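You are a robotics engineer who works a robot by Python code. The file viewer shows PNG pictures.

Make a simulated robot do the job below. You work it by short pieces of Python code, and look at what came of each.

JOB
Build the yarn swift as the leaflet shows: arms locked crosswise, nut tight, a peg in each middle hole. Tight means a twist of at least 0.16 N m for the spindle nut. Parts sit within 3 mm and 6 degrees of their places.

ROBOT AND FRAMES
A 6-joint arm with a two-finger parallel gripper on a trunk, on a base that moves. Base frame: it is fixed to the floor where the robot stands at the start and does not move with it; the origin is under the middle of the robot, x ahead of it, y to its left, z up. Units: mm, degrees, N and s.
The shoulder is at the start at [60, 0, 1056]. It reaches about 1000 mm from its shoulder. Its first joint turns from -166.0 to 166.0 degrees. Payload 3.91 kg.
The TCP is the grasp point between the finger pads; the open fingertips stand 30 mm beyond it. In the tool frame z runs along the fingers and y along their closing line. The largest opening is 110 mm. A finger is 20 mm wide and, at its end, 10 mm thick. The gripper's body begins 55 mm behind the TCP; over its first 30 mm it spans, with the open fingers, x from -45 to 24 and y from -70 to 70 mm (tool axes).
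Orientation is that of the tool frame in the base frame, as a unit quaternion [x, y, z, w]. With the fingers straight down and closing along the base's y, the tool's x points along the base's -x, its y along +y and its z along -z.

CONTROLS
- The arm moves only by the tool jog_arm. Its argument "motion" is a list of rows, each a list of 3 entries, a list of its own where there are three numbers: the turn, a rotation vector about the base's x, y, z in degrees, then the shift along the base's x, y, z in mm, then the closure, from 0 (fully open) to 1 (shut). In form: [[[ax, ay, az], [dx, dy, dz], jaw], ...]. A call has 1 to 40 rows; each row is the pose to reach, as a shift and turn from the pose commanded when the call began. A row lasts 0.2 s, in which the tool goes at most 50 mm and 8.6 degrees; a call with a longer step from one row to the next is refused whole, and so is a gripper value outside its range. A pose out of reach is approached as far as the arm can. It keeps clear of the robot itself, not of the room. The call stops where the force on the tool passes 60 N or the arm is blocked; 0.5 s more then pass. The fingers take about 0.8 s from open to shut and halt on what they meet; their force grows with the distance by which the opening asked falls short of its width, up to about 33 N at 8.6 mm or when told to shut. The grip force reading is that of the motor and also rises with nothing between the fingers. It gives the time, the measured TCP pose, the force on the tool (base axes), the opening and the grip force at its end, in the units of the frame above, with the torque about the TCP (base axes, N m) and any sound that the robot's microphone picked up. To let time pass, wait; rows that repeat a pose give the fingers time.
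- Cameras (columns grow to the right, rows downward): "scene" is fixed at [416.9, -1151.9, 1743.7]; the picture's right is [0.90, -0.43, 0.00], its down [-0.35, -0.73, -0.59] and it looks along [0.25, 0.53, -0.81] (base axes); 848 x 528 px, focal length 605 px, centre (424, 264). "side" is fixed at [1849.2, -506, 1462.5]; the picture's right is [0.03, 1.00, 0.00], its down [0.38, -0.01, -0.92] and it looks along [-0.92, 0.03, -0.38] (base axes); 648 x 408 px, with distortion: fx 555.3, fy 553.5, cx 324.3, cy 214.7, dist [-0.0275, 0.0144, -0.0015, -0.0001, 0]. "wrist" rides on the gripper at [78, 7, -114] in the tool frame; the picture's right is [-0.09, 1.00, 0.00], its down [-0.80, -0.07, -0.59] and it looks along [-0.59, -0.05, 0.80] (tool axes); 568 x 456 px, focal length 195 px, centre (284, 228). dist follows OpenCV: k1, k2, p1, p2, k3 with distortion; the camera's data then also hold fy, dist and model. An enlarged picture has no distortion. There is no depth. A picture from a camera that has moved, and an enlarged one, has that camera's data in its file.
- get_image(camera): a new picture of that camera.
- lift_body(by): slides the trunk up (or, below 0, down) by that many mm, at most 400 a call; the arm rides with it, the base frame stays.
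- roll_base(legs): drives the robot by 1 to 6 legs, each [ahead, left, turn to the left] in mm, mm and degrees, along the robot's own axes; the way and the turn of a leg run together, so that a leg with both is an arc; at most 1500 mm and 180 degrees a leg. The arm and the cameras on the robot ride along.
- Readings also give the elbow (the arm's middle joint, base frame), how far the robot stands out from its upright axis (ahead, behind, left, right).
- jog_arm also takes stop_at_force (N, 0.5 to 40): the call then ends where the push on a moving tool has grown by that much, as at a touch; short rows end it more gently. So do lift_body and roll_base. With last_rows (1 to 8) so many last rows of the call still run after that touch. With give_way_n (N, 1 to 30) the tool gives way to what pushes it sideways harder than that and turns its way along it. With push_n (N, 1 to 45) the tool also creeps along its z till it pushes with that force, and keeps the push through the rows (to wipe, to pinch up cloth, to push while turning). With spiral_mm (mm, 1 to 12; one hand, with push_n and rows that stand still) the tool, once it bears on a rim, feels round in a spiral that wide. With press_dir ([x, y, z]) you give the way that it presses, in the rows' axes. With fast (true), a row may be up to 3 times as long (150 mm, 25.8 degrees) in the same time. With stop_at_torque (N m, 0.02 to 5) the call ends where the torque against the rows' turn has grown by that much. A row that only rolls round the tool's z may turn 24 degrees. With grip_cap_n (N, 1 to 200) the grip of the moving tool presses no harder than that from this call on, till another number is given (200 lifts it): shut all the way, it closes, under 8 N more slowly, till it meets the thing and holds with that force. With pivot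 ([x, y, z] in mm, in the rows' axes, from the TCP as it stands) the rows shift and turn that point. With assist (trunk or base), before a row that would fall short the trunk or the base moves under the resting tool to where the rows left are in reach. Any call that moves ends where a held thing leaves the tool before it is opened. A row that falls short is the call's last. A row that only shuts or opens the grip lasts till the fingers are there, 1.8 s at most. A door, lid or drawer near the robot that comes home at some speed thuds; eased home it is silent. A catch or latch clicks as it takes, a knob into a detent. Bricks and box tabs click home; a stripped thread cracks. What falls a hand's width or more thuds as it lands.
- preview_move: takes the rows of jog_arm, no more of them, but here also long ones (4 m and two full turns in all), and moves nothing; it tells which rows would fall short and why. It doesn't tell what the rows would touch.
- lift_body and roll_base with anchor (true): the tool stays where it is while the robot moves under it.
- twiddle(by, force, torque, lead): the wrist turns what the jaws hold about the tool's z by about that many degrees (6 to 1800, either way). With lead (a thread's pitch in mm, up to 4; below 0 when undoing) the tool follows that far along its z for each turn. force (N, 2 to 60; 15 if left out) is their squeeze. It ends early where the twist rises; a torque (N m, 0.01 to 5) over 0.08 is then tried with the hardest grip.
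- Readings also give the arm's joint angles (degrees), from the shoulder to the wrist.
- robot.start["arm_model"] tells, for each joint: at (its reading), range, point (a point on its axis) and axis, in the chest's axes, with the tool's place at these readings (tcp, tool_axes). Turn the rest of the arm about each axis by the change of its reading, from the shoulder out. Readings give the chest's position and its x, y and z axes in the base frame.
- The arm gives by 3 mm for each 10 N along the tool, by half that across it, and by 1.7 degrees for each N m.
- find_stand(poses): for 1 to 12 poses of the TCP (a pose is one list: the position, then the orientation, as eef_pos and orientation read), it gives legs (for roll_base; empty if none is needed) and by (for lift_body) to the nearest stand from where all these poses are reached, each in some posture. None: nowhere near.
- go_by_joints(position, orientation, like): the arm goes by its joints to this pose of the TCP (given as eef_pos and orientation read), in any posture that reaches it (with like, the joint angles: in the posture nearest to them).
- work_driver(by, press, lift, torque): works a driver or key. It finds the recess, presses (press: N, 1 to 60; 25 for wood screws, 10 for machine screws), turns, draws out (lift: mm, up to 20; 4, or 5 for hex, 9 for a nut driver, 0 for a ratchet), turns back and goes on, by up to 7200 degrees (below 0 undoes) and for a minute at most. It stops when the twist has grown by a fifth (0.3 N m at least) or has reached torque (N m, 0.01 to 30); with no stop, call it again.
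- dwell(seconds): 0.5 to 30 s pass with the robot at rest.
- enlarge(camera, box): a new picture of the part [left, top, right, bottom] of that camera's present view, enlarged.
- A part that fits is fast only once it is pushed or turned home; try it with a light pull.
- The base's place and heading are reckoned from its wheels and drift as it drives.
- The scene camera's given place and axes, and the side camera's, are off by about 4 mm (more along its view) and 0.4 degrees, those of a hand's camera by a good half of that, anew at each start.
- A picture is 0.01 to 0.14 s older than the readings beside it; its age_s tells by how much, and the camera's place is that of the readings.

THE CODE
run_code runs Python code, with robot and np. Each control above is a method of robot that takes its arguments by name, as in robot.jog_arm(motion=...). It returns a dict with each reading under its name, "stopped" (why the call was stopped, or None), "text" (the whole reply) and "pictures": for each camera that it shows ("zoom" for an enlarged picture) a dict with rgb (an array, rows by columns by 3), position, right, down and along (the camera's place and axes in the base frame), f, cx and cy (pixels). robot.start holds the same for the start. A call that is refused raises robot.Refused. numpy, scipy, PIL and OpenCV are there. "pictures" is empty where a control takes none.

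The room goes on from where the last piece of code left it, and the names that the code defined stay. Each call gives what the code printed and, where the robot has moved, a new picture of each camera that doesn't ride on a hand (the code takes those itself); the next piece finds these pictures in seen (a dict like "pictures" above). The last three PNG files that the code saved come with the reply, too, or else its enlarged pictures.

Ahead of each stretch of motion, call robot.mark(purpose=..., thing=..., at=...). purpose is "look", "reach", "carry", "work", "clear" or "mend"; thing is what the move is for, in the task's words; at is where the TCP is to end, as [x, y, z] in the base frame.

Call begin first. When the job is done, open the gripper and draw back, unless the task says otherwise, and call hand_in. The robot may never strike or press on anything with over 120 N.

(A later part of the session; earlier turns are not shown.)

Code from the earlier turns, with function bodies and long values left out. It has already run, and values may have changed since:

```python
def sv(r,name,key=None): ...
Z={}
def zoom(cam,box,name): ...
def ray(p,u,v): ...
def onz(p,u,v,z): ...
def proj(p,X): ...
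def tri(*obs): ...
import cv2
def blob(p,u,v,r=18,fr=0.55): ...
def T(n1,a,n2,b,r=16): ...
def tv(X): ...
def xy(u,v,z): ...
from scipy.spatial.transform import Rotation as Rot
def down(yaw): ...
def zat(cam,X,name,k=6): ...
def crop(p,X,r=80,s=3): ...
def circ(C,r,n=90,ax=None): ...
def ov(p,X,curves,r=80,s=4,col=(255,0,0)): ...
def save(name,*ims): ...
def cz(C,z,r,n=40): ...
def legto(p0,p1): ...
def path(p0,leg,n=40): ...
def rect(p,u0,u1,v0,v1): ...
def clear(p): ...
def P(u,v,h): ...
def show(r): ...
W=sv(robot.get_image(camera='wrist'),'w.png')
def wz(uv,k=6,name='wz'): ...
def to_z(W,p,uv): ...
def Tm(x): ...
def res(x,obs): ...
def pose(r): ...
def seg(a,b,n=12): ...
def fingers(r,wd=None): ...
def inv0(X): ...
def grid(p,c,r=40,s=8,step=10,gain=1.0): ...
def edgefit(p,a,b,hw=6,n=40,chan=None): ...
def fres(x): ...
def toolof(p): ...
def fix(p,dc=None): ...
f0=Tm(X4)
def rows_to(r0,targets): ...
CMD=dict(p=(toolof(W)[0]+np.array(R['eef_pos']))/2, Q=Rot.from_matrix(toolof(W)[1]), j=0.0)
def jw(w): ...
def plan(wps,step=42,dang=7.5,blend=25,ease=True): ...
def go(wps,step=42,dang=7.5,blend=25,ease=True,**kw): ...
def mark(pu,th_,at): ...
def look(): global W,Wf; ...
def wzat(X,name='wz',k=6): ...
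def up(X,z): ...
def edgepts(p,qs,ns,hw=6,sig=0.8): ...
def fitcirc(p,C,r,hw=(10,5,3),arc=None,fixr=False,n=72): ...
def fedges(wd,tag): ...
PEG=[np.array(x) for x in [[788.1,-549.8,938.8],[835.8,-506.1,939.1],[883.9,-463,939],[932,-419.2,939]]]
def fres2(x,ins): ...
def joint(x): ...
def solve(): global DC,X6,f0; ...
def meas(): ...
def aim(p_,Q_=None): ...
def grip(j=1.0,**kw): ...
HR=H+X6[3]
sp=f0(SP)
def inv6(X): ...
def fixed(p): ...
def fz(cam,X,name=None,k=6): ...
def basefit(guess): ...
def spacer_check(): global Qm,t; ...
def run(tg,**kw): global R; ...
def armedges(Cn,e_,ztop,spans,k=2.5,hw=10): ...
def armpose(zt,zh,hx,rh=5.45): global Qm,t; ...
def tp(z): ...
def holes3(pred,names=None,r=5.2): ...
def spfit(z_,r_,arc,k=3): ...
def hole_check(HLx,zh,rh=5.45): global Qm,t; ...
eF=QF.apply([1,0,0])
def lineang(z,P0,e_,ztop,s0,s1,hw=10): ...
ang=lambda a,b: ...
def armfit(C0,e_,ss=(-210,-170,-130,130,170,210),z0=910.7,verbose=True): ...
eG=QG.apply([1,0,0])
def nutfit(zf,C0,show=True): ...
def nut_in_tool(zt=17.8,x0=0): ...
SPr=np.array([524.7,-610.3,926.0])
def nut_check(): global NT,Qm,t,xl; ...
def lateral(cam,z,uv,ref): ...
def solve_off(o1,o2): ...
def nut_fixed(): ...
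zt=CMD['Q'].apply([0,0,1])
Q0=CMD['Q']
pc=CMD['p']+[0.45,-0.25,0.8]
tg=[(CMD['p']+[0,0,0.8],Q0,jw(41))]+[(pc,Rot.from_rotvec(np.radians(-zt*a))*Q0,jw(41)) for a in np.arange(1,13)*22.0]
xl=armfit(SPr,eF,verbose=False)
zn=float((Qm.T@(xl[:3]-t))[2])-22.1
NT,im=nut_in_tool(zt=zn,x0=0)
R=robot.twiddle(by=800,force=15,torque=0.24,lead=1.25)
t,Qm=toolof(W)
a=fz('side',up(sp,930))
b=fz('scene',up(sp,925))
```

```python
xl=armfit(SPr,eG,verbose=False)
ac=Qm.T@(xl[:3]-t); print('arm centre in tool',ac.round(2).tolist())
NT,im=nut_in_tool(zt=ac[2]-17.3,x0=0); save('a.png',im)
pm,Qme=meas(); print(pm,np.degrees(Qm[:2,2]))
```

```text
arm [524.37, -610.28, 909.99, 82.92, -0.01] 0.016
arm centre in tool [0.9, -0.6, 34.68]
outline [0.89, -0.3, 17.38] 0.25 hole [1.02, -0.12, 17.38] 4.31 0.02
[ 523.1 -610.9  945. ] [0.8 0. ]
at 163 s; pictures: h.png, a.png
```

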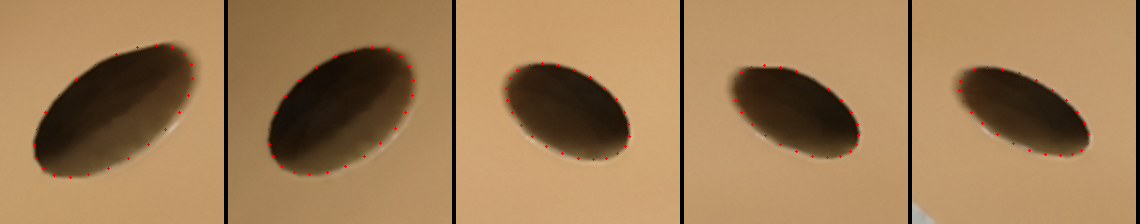

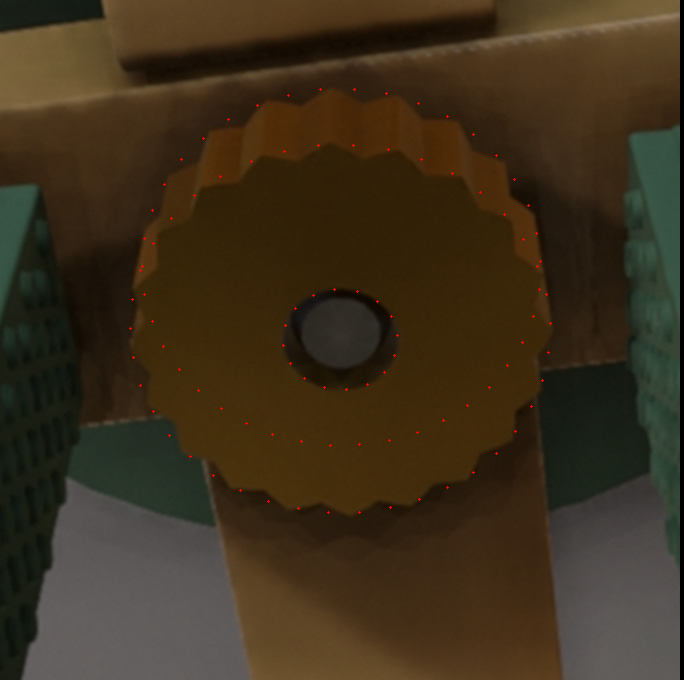

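```python
CMD.update(p=pm-[1.5,-0.3,-0.3],Q=Qme,j=jw(44.3))
mark('work','spindle nut',pm)
pc=CMD['p']+Qm@np.array([0.8,-0.15,0])
run([(pc,CMD['Q'],1.0)]*3)
zt=CMD['Q'].apply([0,0,1]); Q0=CMD['Q']; j6=R['joint angles'][6]
R=robot.jog_arm(motion=[[(zt*a).tolist(),[0,0,0],1.0] for a in np.arange(1,31)*0.6],stop_at_torque=0.22); print(R['text'])
print('turned',R['joint angles'][6]-j6)
a=fz('side',up(sp,930)); save('a.png',grid(a,proj(a,up(sp,920)),r=55,s=6,step=10))
```

```text
t 164.4 tcp [ 523.4 -611.2  945.2] err [ 1.  -0.6 -0.1] rot [0.15, 0.2, 0.15] F [0.1, 0.1, 0.5] T [-0.03, -0.03, 0.07] w 27.9 33.5 J [-18.5, 49.9, 0.0, 69.7, -0.5, 60.7, -21.6] ['mean force: [0.6, 0.96, -0.31]', "joints allow a turn about the tool's z of: [190.0, -150.0]"]
t: 165.4
eef_pos: [523.3, -611.2, 945.2]
orientation: [0.996, -0.088, 0.005, -0.002]
ft_force: [1.1, 1.1, 0.7]
wrist_torque: [0.02, -0.02, 0.02]
gripper_width: 27.9
gripper_force: 33.2
joint angles: [-18.5, 49.9, 0.0, 69.6, -0.5, 60.8, -21.4]
elbow: [732.8, -816.6, 1370.6]
joints allow a turn about the tool's z of: [190.0, -150.0]
trunk travel left (down, up): [-471.0, 69.0]
robot x, y, heading: [1024.0, -1017.9, 129.8]
stands out: [692.0, 280.0, 280.0, 280.0]
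chest position: [1024.3, -1020.2, 1057.2]
chest axes: [[-0.6395, 0.7688, -0.0016], [-0.7688, -0.6395, -0.0005], [-0.0014, 0.0009, 1.0]]
stopped in row 3: the torque grew by the amount asked; the commanded pose is now the measured one
turned 0.20000000000000284
at 165 s; pictures: scene, side, a.png
```

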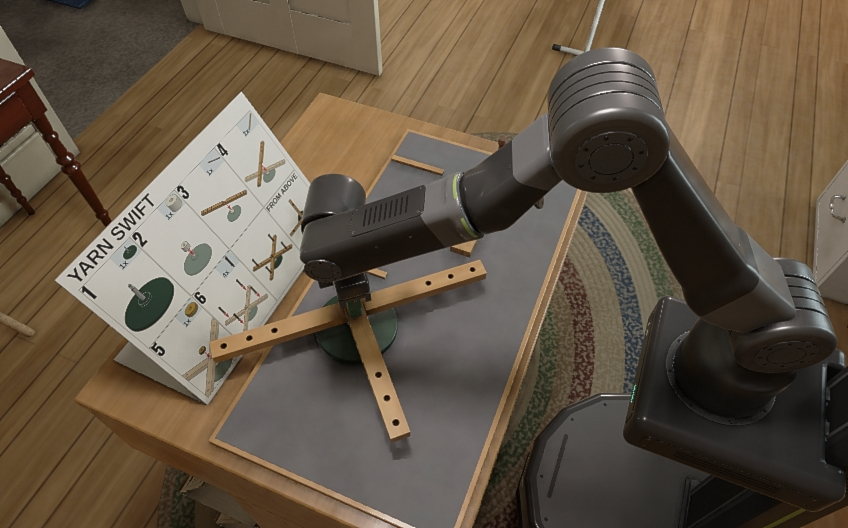

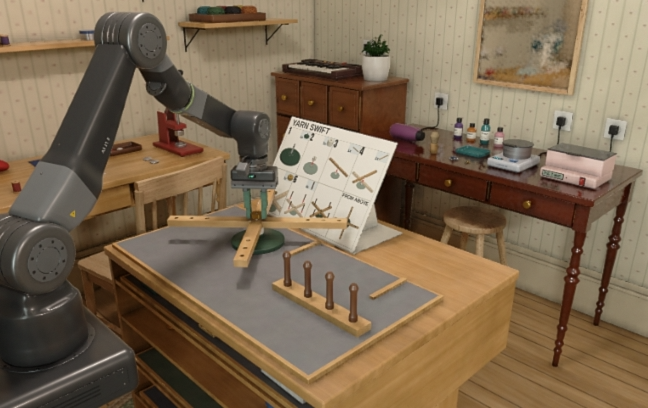

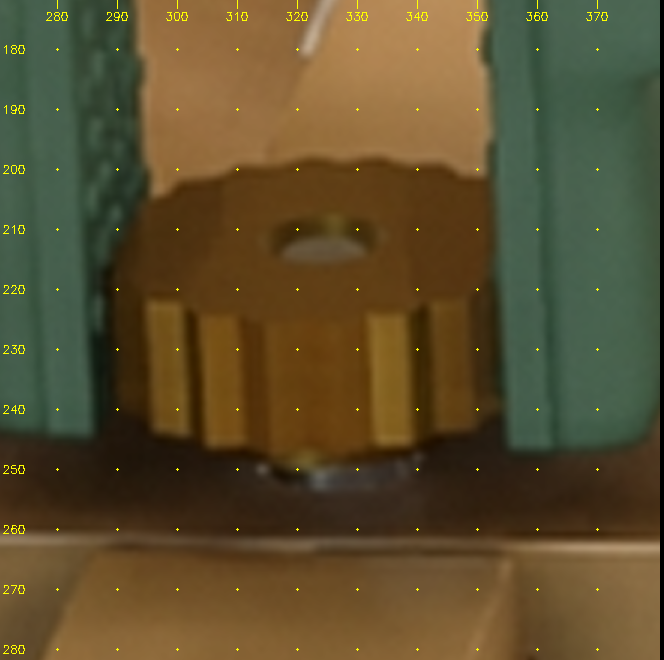

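```python
pg=f0(PEG[3]); a=fz('side',up(pg,900),k=6)
prof=[]
for z_ in np.arange(938,858,-4.0):
    q=proj(a,up(pg,z_)); d=(up(pg,z_)-a['position'])@a['along']
    row=a['rgb'][int(round(q[1]))].astype(float); xs=np.arange(int(q[0])-45,int(q[0])+46); m=(row[xs,0]>row[xs,1]*1.28)&(row[xs,0]<150)&(row[xs,1]<90)
    print(z_, round((xs[m].max()-xs[m].min()+1)*d/a['f'],1) if m.any() else None, end='; ')
save('a.png',ov(a,up(pg,900),[cz(pg,939,6,12),cz(pg,928,10,16),cz(pg,860.5,9,16),cz(pg,872,9,16)],r=150,s=2.6),crop(fz('scene',f0([300,-600,920]),k=6),f0([300,-600,920]),200,1.9))
z=zoom('scene',[215,250,250,285],'pegicon'); save('b.png',z['rgb'])
```

```text
938.0 12.6; 934.0 16.8; 930.0 19.0; 926.0 17.1; 922.0 14.3; 918.0 13.4; 914.0 13.4; 910.0 13.7; 906.0 13.4; 902.0 13.4; 898.0 13.5; 894.0 13.5; 890.0 13.8; 886.0 13.5; 882.0 13.5; 878.0 13.6; 874.0 13.9; 870.0 17.2; 866.0 17.5; 862.0 17.9;
at 165 s; pictures: a.png, pegicon.png, b.png
```

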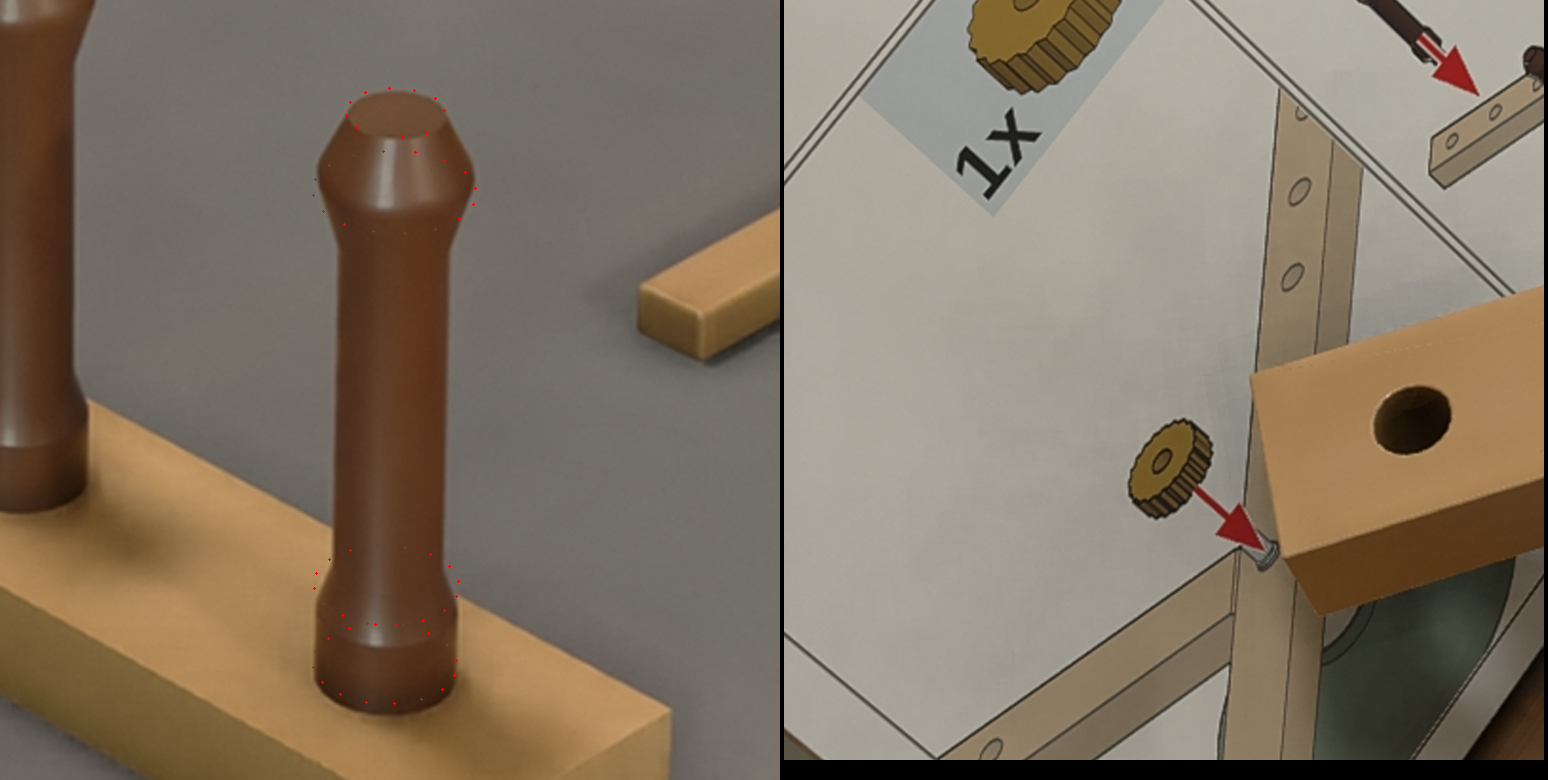

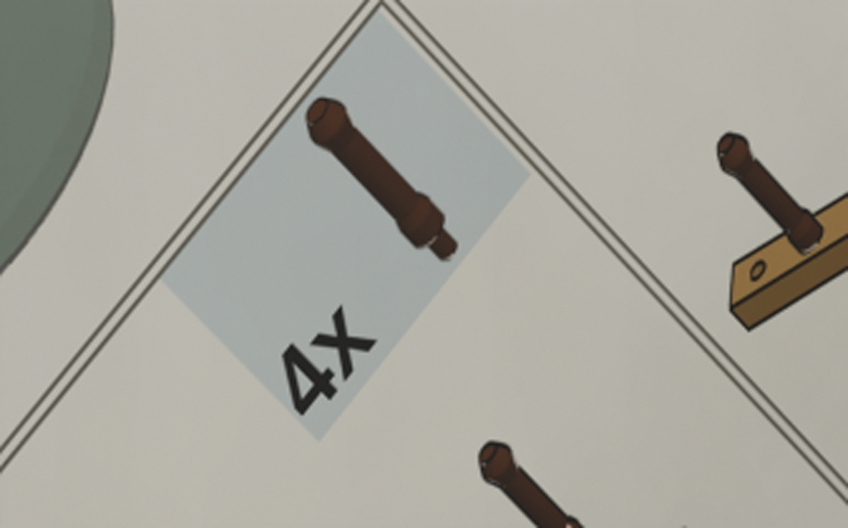

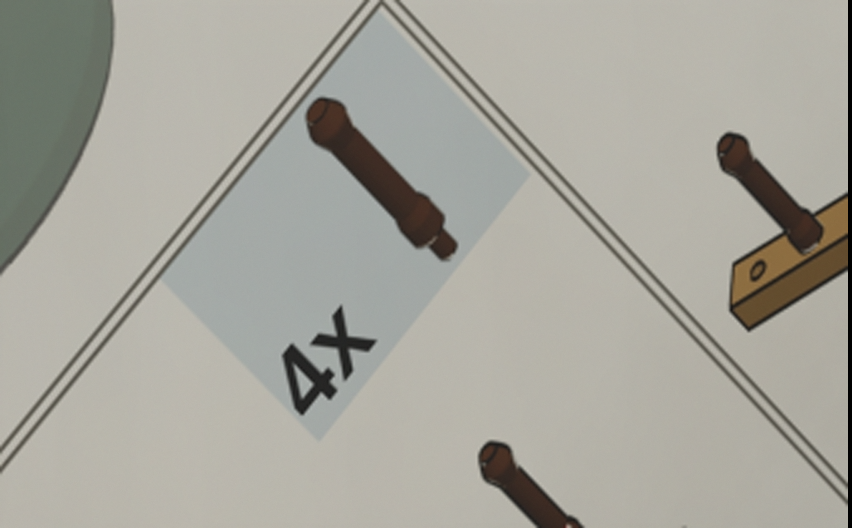

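```python
CMD.update(p=pose(R)[0]-[1.0,-0.5,0],Q=pose(R)[1],j=1.0)
PG=[f0(x) for x in PEG]; QP=down(HR+90)
mark('clear','spindle nut',up(CMD['p'],985))
run([(CMD['p'],CMD['Q'],jw(42))])
mark('reach','first peg',up(PG[0],893))
go([(up(CMD['p'],995),None,None),(up(PG[0],980)-[1.8,-0.3,0],QP,jw(40))])
def pegtop(X,zt=938.6):
    global t,Qm
    look(); t,Qm=toolof(W)
    z=wzat(up(X,zt),'w_peg',k=5); zf=fix(z)
    # head outline (r 9.7, 9 mm under the top) first, then the top face
    Ch,rh,eh,_=fitcirc(zf,up(X,zt-9),9.7,hw=(24,12,5),arc=[(130,230),(310,50)],fixr=True,n=120)
    Ct,rt,et,_=fitcirc(zf,up(Ch,zt),6.0,hw=(6,3))
    print('head',Ch,round(eh,2),'top',Ct,round(rt,2),round(et,2),'in tool',Qm.T@(Ct-t))
    zb=wzat(up(Ct,864),'w_foot',k=6); zbf=fix(zb)
    Cf,rf,ef,_=fitcirc(zbf,up(Ct,860),9,hw=(10,5,3),arc=[(190,350)],fixr=True); print('foot',Cf,round(ef,2),'in tool',Qm.T@(Cf-t))
    save('a.png',ov(zf,Ct,[cz(Ct,zt,rt,16),cz(Ch,zt-9,9.7,24)],r=130,s=2.4),ov(zbf,Cf,[cz(Cf,860,9,24)],r=110,s=2.8))
    return Ct,Cf
Ct,Cf=pegtop(PG[0])
```

```text
t 166.1 tcp [ 523.  -611.3  945.4] err [ 0.7 -0.6  0.2] rot [0.0, 0.0, 0.0] F [0.1, 0.1, 0.1] T [0.0, 0.02, 0.0] w 41.9 0.1 J [-18.5, 49.9, 0.0, 69.5, -0.5, 60.9, -21.4] ['mean force: [0.26, 0.0, -0.33]', "joints allow a turn about the tool's z of: [190.0, -150.0]"]
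t 169.1 tcp [ 781.3 -540.1  980.9] err [ 1.7 -0.6  0.9] rot [-0.06, 0.41, 0.38] F [0.5, 0.8, 0.5] T [-0.02, -0.01, -0.01] w 40.2 0.1 J [6.8, 35.6, 0.0, 89.4, 0.3, 54.9, -7.1] ["joints allow a turn about the tool's z of: [180.0, -160.0]"]
head [ 779.9 -539.4  929.6] 0.08 top [ 780.1 -539.7  938.6] 5.93 0.03 in tool [-1.5  0.2 43.2]
foot [ 780.4 -540.1  860. ] 0.04 in tool [ -1.   -0.2 121.8]
at 169 s; pictures: scene, side, a.png
```

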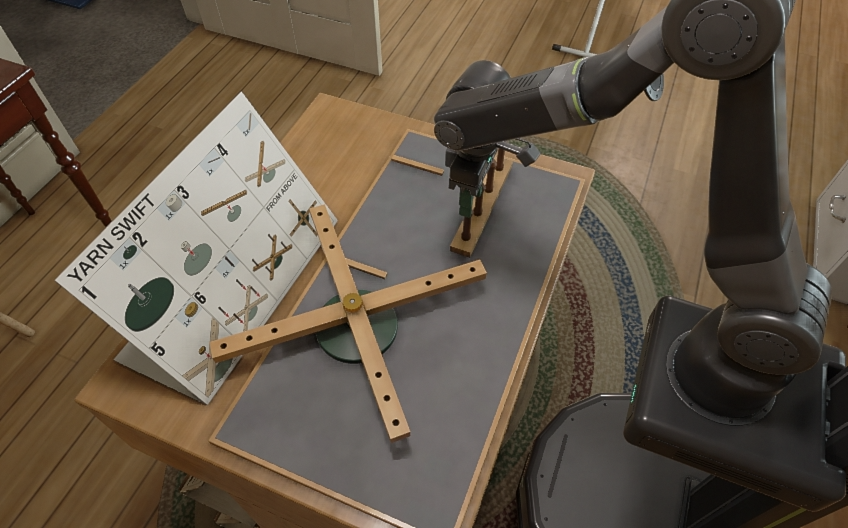

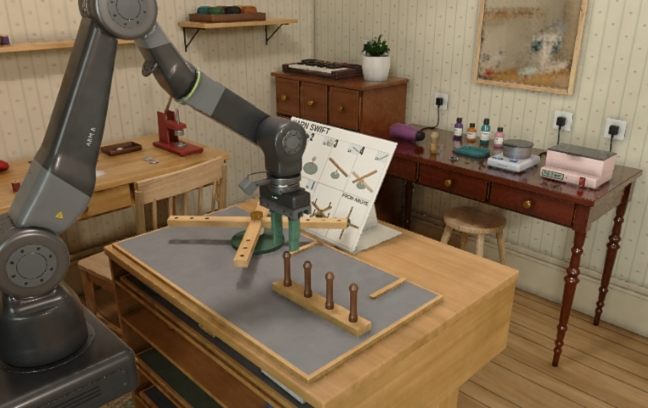

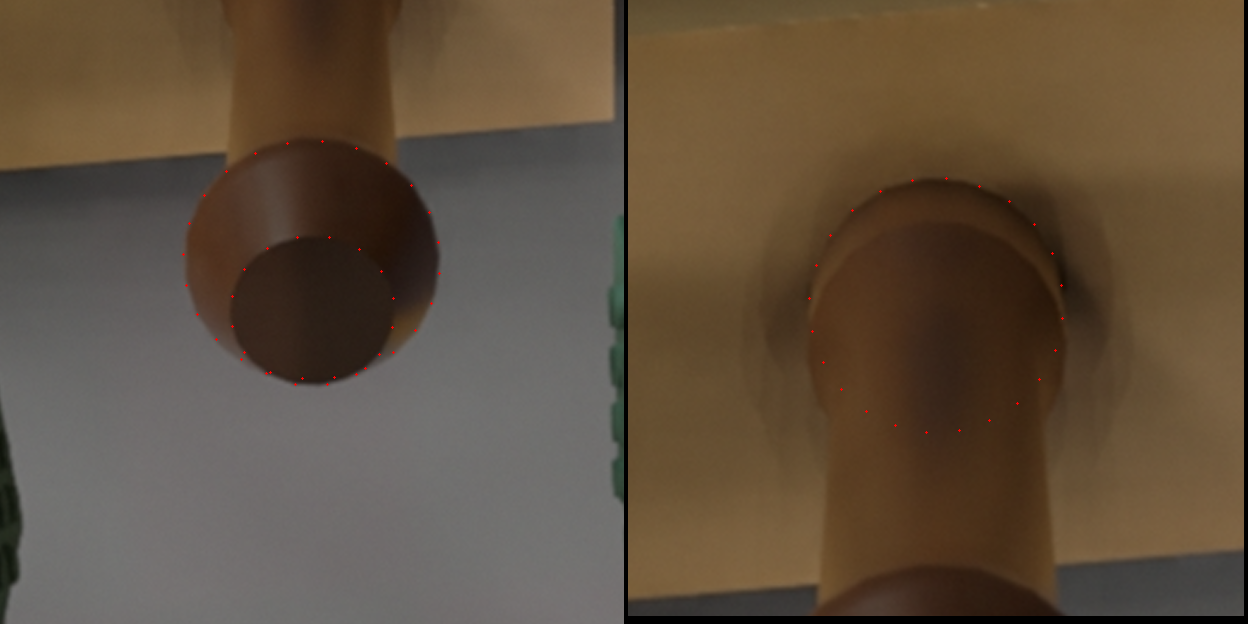

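```python
def descend_peg(Ct,Cf):
    d=(Ct+Cf)/2-t; d[2]=Cf[2]+33.5-t[2]
    go([(CMD['p']+d,None,jw(36))],step=32)
def foot_in_tool(zf_=None,x0=0,show=True):
    global t,Qm
    look(); t,Qm=toolof(W)
    zf_=float((Qm.T@(up(t,860)-t))[2]) if zf_ is None else zf_
    z=tp(wzat(t+Qm@np.array([0,0,zf_]),'w_foot',k=5))
    C,r_,e,_=fitcirc(z,[x0,0,-zf_],9,hw=(16,6,3),arc=[(200,340)],fixr=True); print('foot in tool',(C*[1,-1,-1]).round(2).tolist(),round(e,2))
    return C*[1,-1,-1],ov(z,C,[cz(C,C[2],9,24)],r=170,s=2)
descend_peg(Ct,Cf)
Ft,im=foot_in_tool()
save('a.png',im,crop(fz('side',t),t,150,2.2))
```

```text
t 170.5 tcp [ 780.3 -537.5  892.7] err [1.9 1.3 1. ] rot [-0.16, 0.2, 0.03] F [0.3, 0.5, 0.6] T [0.0, 0.02, 0.0] w 36.9 0.1 J [6.8, 45.2, 0.0, 91.8, 0.4, 43.0, -7.0] ["joints allow a turn about the tool's z of: [180.0, -160.0]"]
foot in tool [2.42, 0.78, 31.47] 0.04
at 171 s; pictures: scene, side, a.png
```

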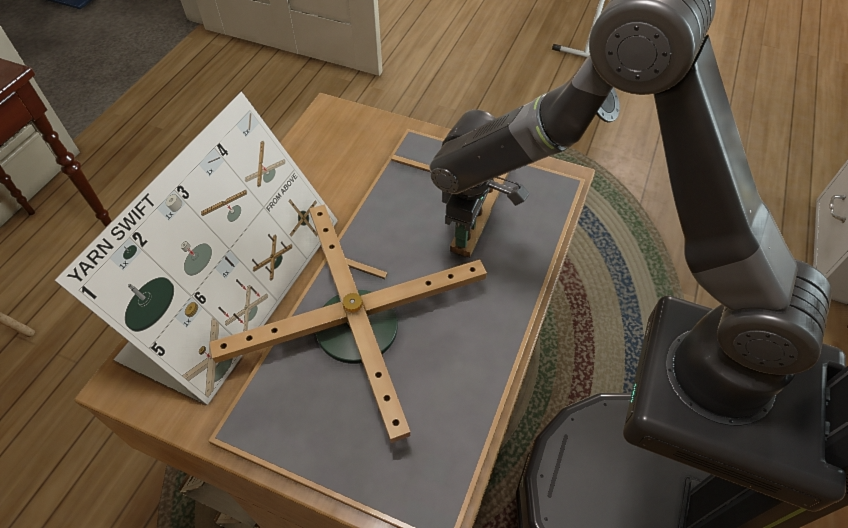

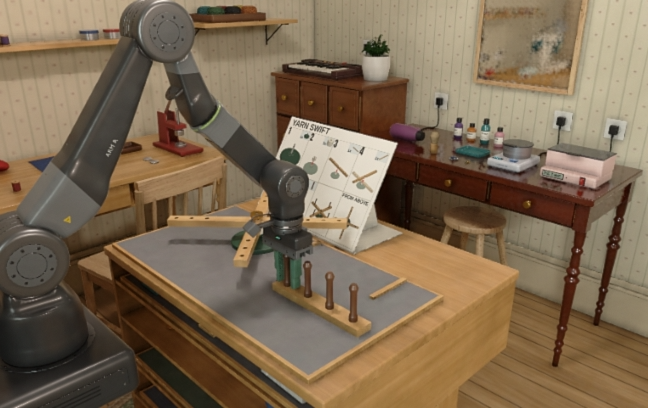

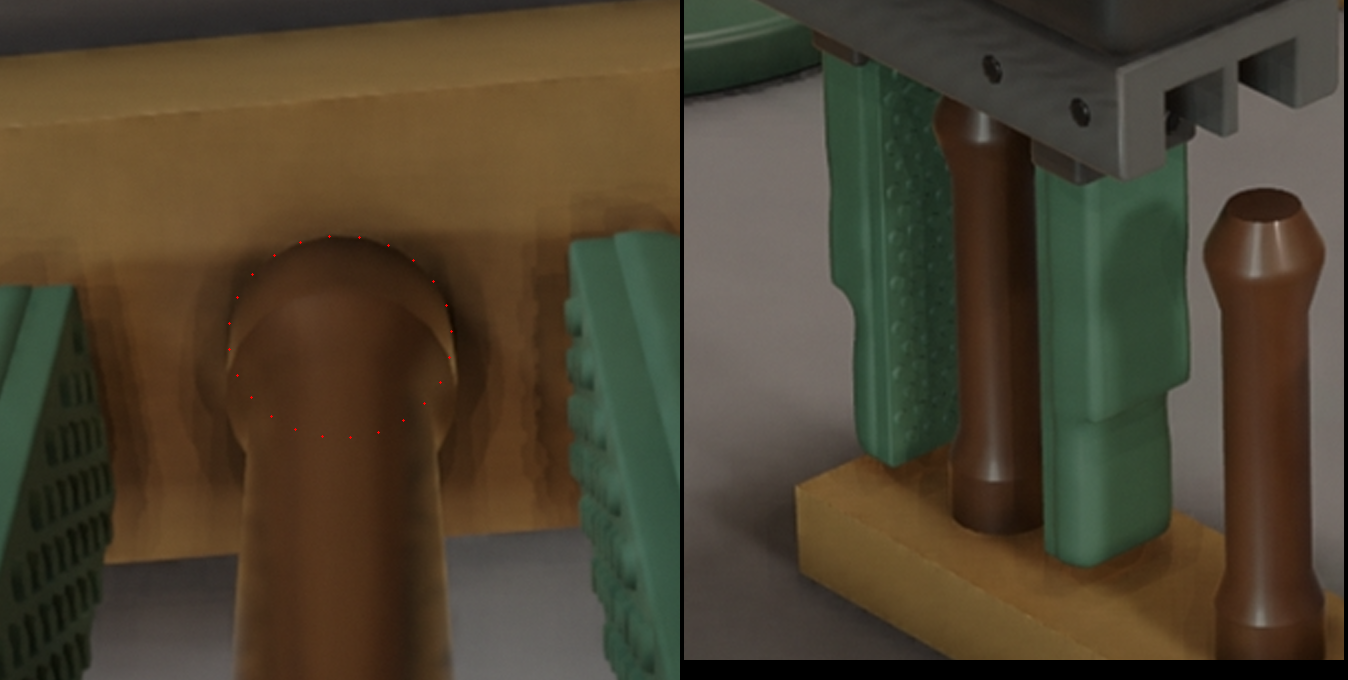

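```python
def take_peg(Ft,dx=None):
    pc=CMD['p']+Qm@np.array([Ft[0]-0.5*(33-Ft[2]) if dx is None else dx,Ft[1]-0.05,0])
    run([(pc,CMD['Q'],jw(29)),(pc,CMD['Q'],1.0),(pc,CMD['Q'],1.0),(pc,CMD['Q'],1.0)])
take_peg(Ft)
Ft,im=foot_in_tool(33.0)
HC=up(SPr-eF*170,910); HB=up(SPr+eG*170,910); HD=up(SPr-eG*170,910); HA=up(SPr+eF*170,910)
mark('carry','first peg',up(HC,943))
p0=CMD['p'].copy()
run([(p0+[0,0,z_],CMD['Q'],1.0) for z_ in (4,9,14,19,24,29)],stop_at_force=8)
Ft,im2=foot_in_tool(33.0)
a=fz('side',t-[0,0,25]); b=fz('scene',t-[0,0,30])
save('a.png',im,im2); save('b.png',grid(a,proj(a,t-[0,0,30]),r=80,s=4.4,step=20),crop(b,t-[0,0,30],130,2.7))
```

```text
t 171.6 tcp [ 780.6 -539.3  891.5] err [ 1.8  1.2 -0.2] rot [-0.05, 0.15, 0.03] F [1.0, 0.6, 0.3] T [0.02, -0.01, -0.01] w 17.6 33.2 J [6.6, 45.1, 0.0, 92.3, 0.1, 42.5, -6.5] ['mean force: [0.14, -0.05, 0.11]', "joints allow a turn about the tool's z of: [180.0, -160.0]"]
foot in tool [0.91, -3.06, 33.0] 0.26
t 173.2 tcp [ 781.4 -540.6  919.7] err [ 2.6 -0.1 -1. ] rot [0.1, 0.21, 0.03] F [-0.2, 0.6, -0.1] T [0.01, 0.02, 0.02] w 17.6 33.0 J [6.6, 41.8, 0.0, 91.7, 0.1, 46.3, -6.5] ["joints allow a turn about the tool's z of: [180.0, -160.0]"]
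foot in tool [-1.26, -0.09, 33.0] 0.04
at 173 s; pictures: scene, side, a.png, b.png
```

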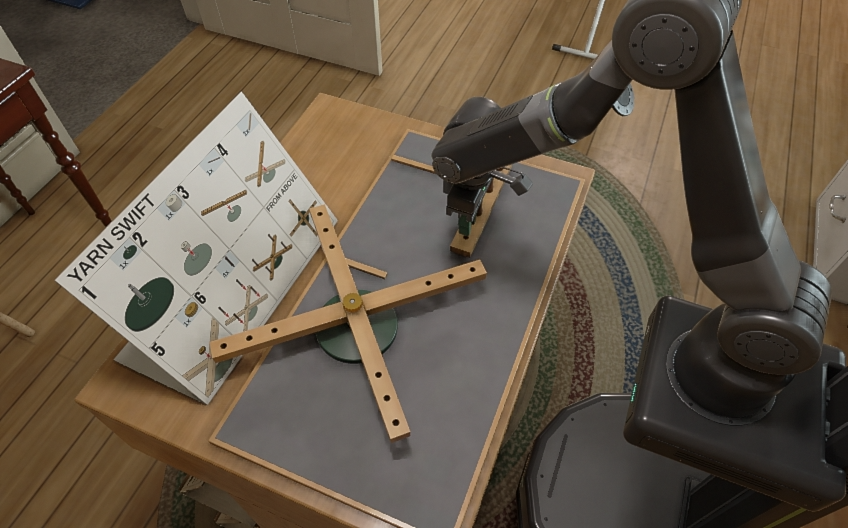

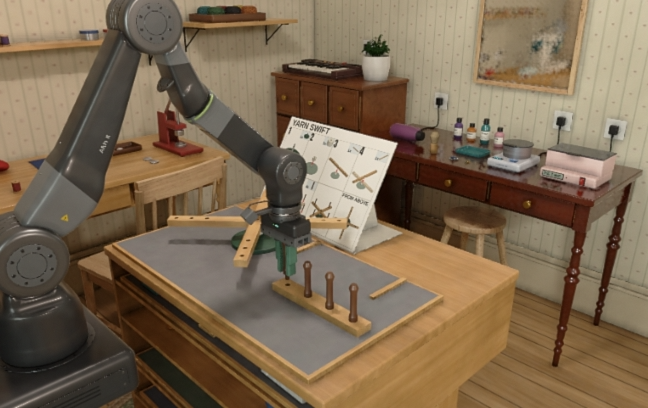

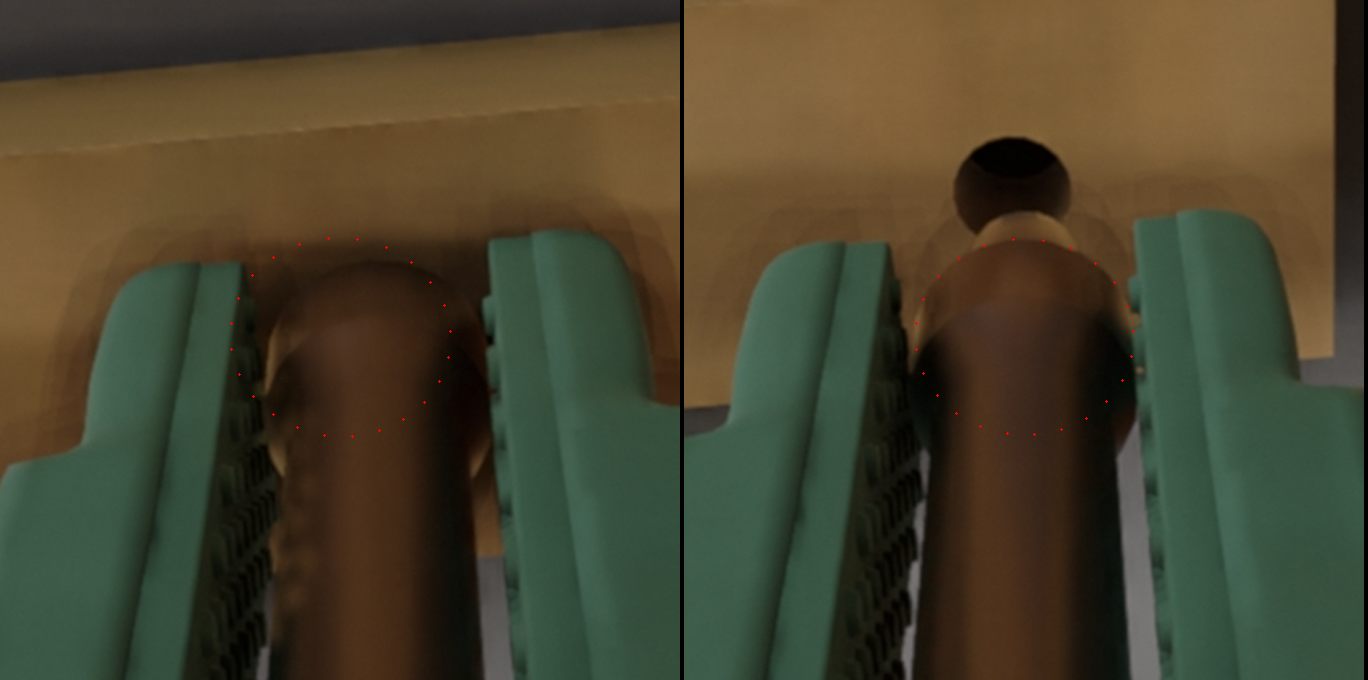

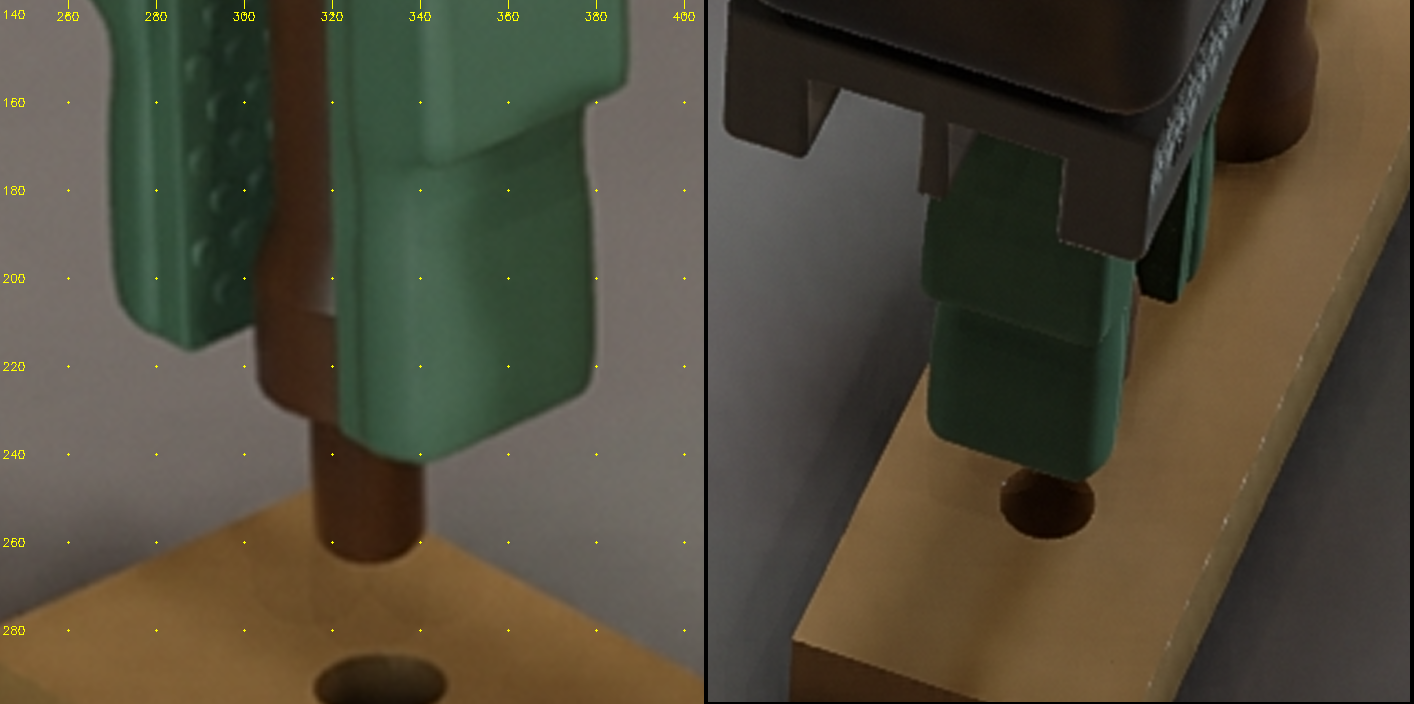

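```python
def carry_peg(Hh,x0=-0.8,zc=988):
    tgt=up(Hh,971)-QP.apply([x0,0,0])
    p0=CMD['p'].copy()
    go([(up(p0+0.08*(tgt-p0),zc-8),None,None),(up(p0+0.8*(tgt-p0),zc),None,None),(tgt-[1.0,0,0],None,None)],step=40)
def peg_check(Hh,e_,zf_=32.0,others=(-40,40)):
    """held peg's foot and tenon, and the target hole, in the tool frame"""
    global t,Qm
    look(); t,Qm=toolof(W)
    zraw=wzat(t+Qm@np.array([0,0,zf_+12]),'w_foot',k=5); z=tp(zraw)
    C,r_,e,_=fitcirc(z,[-0.8,0,-zf_],9,hw=(8,5,3),arc=[(215,325)],fixr=True)
    Ctn,r2,e2,_=fitcirc(z,[C[0],C[1],-zf_-15],4.6,hw=(6,3),arc=[(235,305)],fixr=True)
    print('foot',(C*[1,-1,-1]).round(2).tolist(),round(e,2),'tenon',(Ctn*[1,-1,-1]).round(2).tolist(),round(e2,2))
    zf=fix(zraw); q=proj(zf,Hh)
    Ch,rh,eh,_=fitcirc(zf,Hh,5.2,hw=(16,8,3),arc=[(170,10)],fixr=True); Ch,rh,eh,_=fitcirc(zf,Ch,5.2,hw=(3,),arc=[(170,10)])
    print('hole',Ch.round(2).tolist(),round(rh,2),round(eh,2),'in tool',(Qm.T@(Ch-t)).round(2).tolist())
    ten=t+Qm@(Ctn*[1,-1,-1]); foot=t+Qm@(C*[1,-1,-1]); print('tenon - hole',(ten-Ch).round(2).tolist(),'foot - hole',(foot-Ch).round(2).tolist())
    a=fz('side',up(Hh,920)); b=fz('scene',up(Hh,920))
    save('a.png',ov(zf,t+Qm@np.array([0,0,zf_+12]),[cz(Ch,Ch[2],rh,24),cz(ten,ten[2],4.6,16),cz(foot,foot[2],9,24)],r=150,s=2.2),grid(a,proj(a,up(Hh,922)),r=55,s=6,step=20),grid(b,proj(b,up(Hh,918)),r=75,s=4.4,step=20))
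    return Ch,ten,foot
carry_peg(HC)
Ch,ten,foot=peg_check(HC,eF)
xl=armfit(SPr,eF,ss=(-130,130,170,210),verbose=True)
```

```text
t 177.0 tcp [ 356.2 -591.   970.9] err [ 0.6 -2.1 -0.1] rot [0.05, 0.1, 0.03] F [0.2, -0.6, 0.5] T [-0.01, 0.01, -0.02] w 17.6 32.7 J [-23.9, 67.9, 0.0, 28.0, 0.0, 84.0, 24.1] ["joints allow a turn about the tool's z of: [140.0, -190.0]"]
foot [-0.85, -0.04, 32.0] 0.03 tenon [-0.66, -0.05, 47.0] 0.02
hole [354.17, -584.31, 910.0] 5.31 0.02 in tool [-7.35, -0.75, 60.49]
tenon - hole [3.71, -5.6, 13.49] foot - hole [3.58, -5.45, 28.49]
-130 [ 397.3 -592.2  910.7] 5.25 0.02
arm [526.0, -610.24, 910.7, -7.97, -0.0] 0.0
at 177 s; pictures: scene, side, a.png, h.png
```

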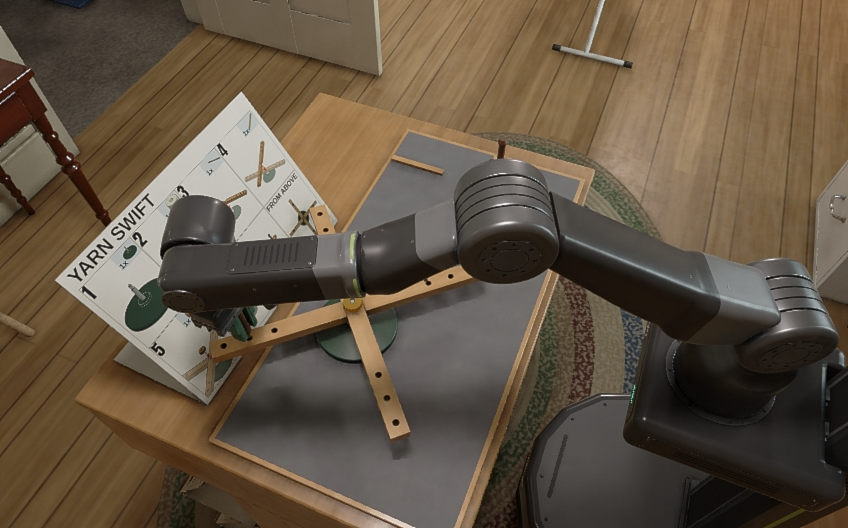

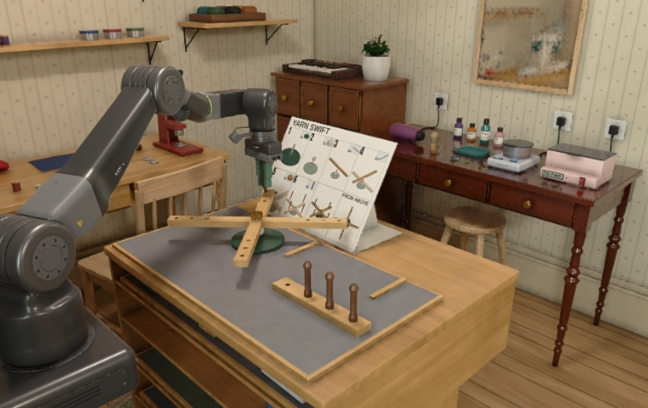

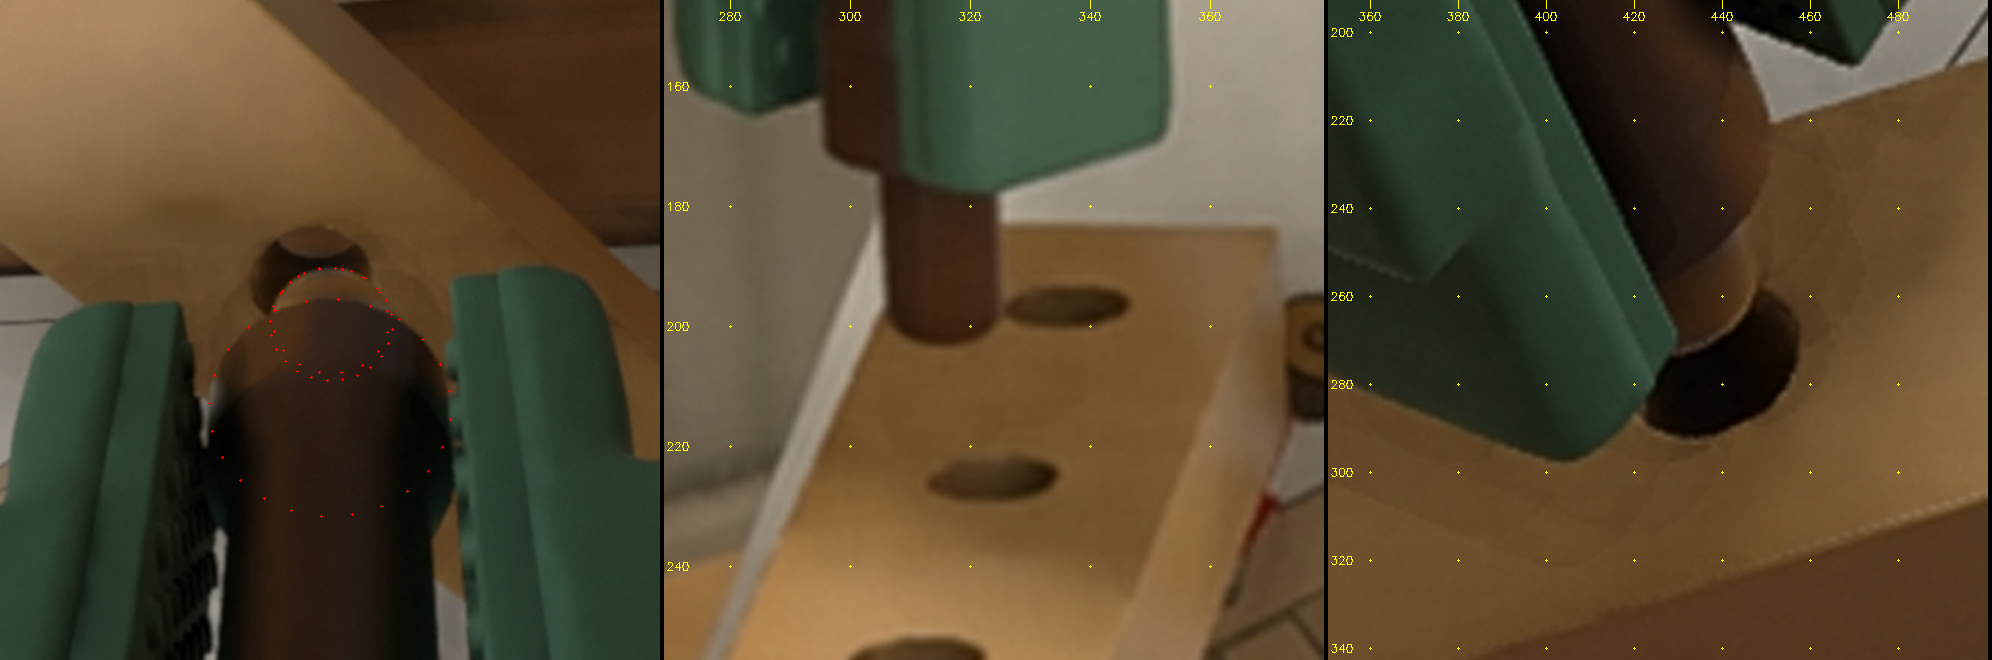

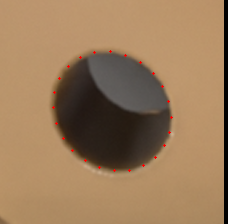

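```python
def holefit(zf,X,arc=None,hw=(5,3,2.5)):
    C,r_,e,_=fitcirc(zf,X,5.25,hw=hw,arc=arc,fixr=True); return C,e
def peg_check(Hh,e_,zf_=32.0,tl=15.0,guess=None):
    """e_: unit vector from the spindle out to the hole"""
    global t,Qm
    look(); t,Qm=toolof(W)
    zraw=wzat(t+Qm@np.array([0,0,zf_+12]),'w_foot',k=5); z=tp(zraw)
    C,r_,e,_=fitcirc(z,[-0.5,0,-zf_],9,hw=(9,5,3),arc=[(215,325)],fixr=True)
    Ctn,r2,e2,_=fitcirc(z,[C[0]+0.2,C[1],-zf_-tl],4.6,hw=(3,2.5),arc=[(235,305)],fixr=True)
    print('foot',(C*[1,-1,-1]).round(2).tolist(),round(e,2),'tenon',(Ctn*[1,-1,-1]).round(2).tolist(),round(e2,2))
    ten=t+Qm@(Ctn*[1,-1,-1]); foot=t+Qm@(C*[1,-1,-1])
    nb=[];ims=[]
    for s_ in (-40,40):
        X=Hh+e_*s_; xt=Qm.T@(X-t)
        if xt[0]<0: continue
        zn=fix(wzat(X,'w_nb')); b=blob(zn,*proj(zn,X),r=75,fr=0.6); Cn,en=holefit(zn,onz(zn,b[0],b[1],Hh[2]),hw=(10,5,3)); nb.append(Cn-e_*s_); print('neighbour',s_,(Cn-e_*s_).round(2).tolist(),round(en,2)); ims.append(ov(zn,Cn,[cz(Cn,Cn[2],5.25,24)],r=70,s=2))
    zf=fix(zraw); g=np.mean(nb,0) if guess is None else guess
    Ch,eh=holefit(zf,g,arc=[(195,345)],hw=(4,3))
    print('hole',Ch.round(2).tolist(),round(eh,2),'in tool',(Qm.T@(Ch-t)).round(2).tolist())
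    print('tenon - hole',(ten-Ch).round(2).tolist(),'by neighbour',(ten-g).round(2).tolist(),'foot - hole',(foot-Ch).round(2).tolist())
    a=fz('side',up(Hh,920)); b=fz('scene',up(Hh,920))
    save('a.png',ov(zf,t+Qm@np.array([0,0,zf_+12]),[cz(Ch,Ch[2],5.25,24),cz(ten,ten[2],4.6,16),cz(foot,foot[2],9,24)],r=120,s=2.5),grid(a,proj(a,up(Hh,918)),r=40,s=7.5,step=10),grid(b,proj(b,up(Hh,915)),r=60,s=5,step=20))
    if ims: save('h.png',*ims)
    return Ch,ten,foot,g
Ch,ten,foot,g=peg_check(HC,-eF)
def side_off(Hh,ytop,ybot,xl_,xr_,hole_uv):
    a=Z['fside']; l=edgefit(a,(xl_,ytop),(xl_,ybot),hw=3,n=12); r_=edgefit(a,(xr_,ytop),(xr_,ybot),hw=3,n=12)
    uv=(l[0]+l[1]+r_[0]+r_[1])/4; b=blob(a,*hole_uv,r=15,fr=0.65); Hs=onz(a,b[0],b[1],910.4)
    o=lateral('side',a,uv,Hs); print('side: hole',b,'tenon',uv,'offset',o[0].round(2).tolist(),round(o[1],2))
side_off(HC,182,193,305.7,324.8,(323.7,225.3))
```

```text
foot [-0.84, -0.04, 32.0] 0.04 tenon [-0.66, -0.05, 47.0] 0.02
neighbour -40 [357.58, -586.78, 910.0] 0.03
hole [357.58, -586.6, 910.0] 0.05 in tool [-3.42, -1.92, 60.49]
tenon - hole [0.3, -3.31, 13.49] by neighbour [0.3, -3.13, 13.49] foot - hole [0.18, -3.17, 28.49]
side: hole (324.26331811263316, 225.63470319634703, np.int32(22), np.int32(8)) tenon [315.  187.5] offset [-0.03, 1.0] -3.53
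at 177 s; pictures: a.png, h.png
```

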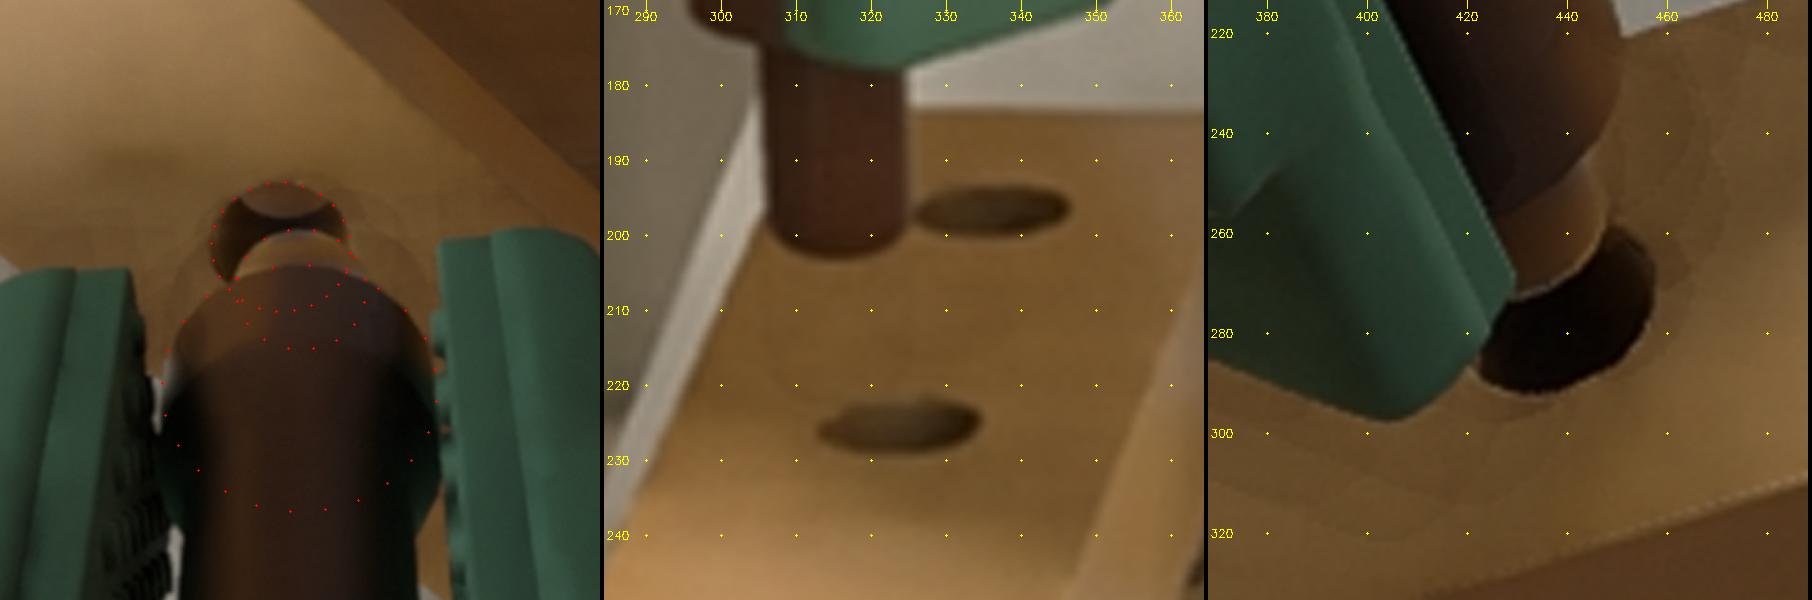

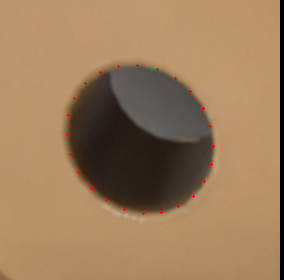

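```python
go([(CMD['p']+[-0.4,3.0,-10],None,None)],step=6,ease=False)
Ch,ten,foot,g=peg_check(HC,-eF)
```

```text
t 177.8 tcp [ 356.  -586.   960.1] err [ 0.8 -0.1 -0.9] rot [0.05, 0.1, 0.03] F [-0.3, 0.0, -0.4] T [-0.01, 0.05, -0.03] w 17.6 33.3 J [-23.7, 68.8, 0.0, 27.8, 0.0, 83.3, 23.9] ["joints allow a turn about the tool's z of: [140.0, -190.0]"]
foot [-0.86, -0.06, 32.0] 0.05 tenon [-0.73, -0.08, 47.0] 0.04
neighbour -40 [355.91, -589.77, 910.0] 0.02
hole [356.44, -589.71, 910.0] 0.08 in tool [0.36, 0.44, 49.9]
tenon - hole [-0.29, 1.17, 2.9] by neighbour [0.24, 1.23, 2.9] foot - hole [-0.41, 1.26, 17.9]
at 178 s; pictures: scene, side, a.png, h.png
```

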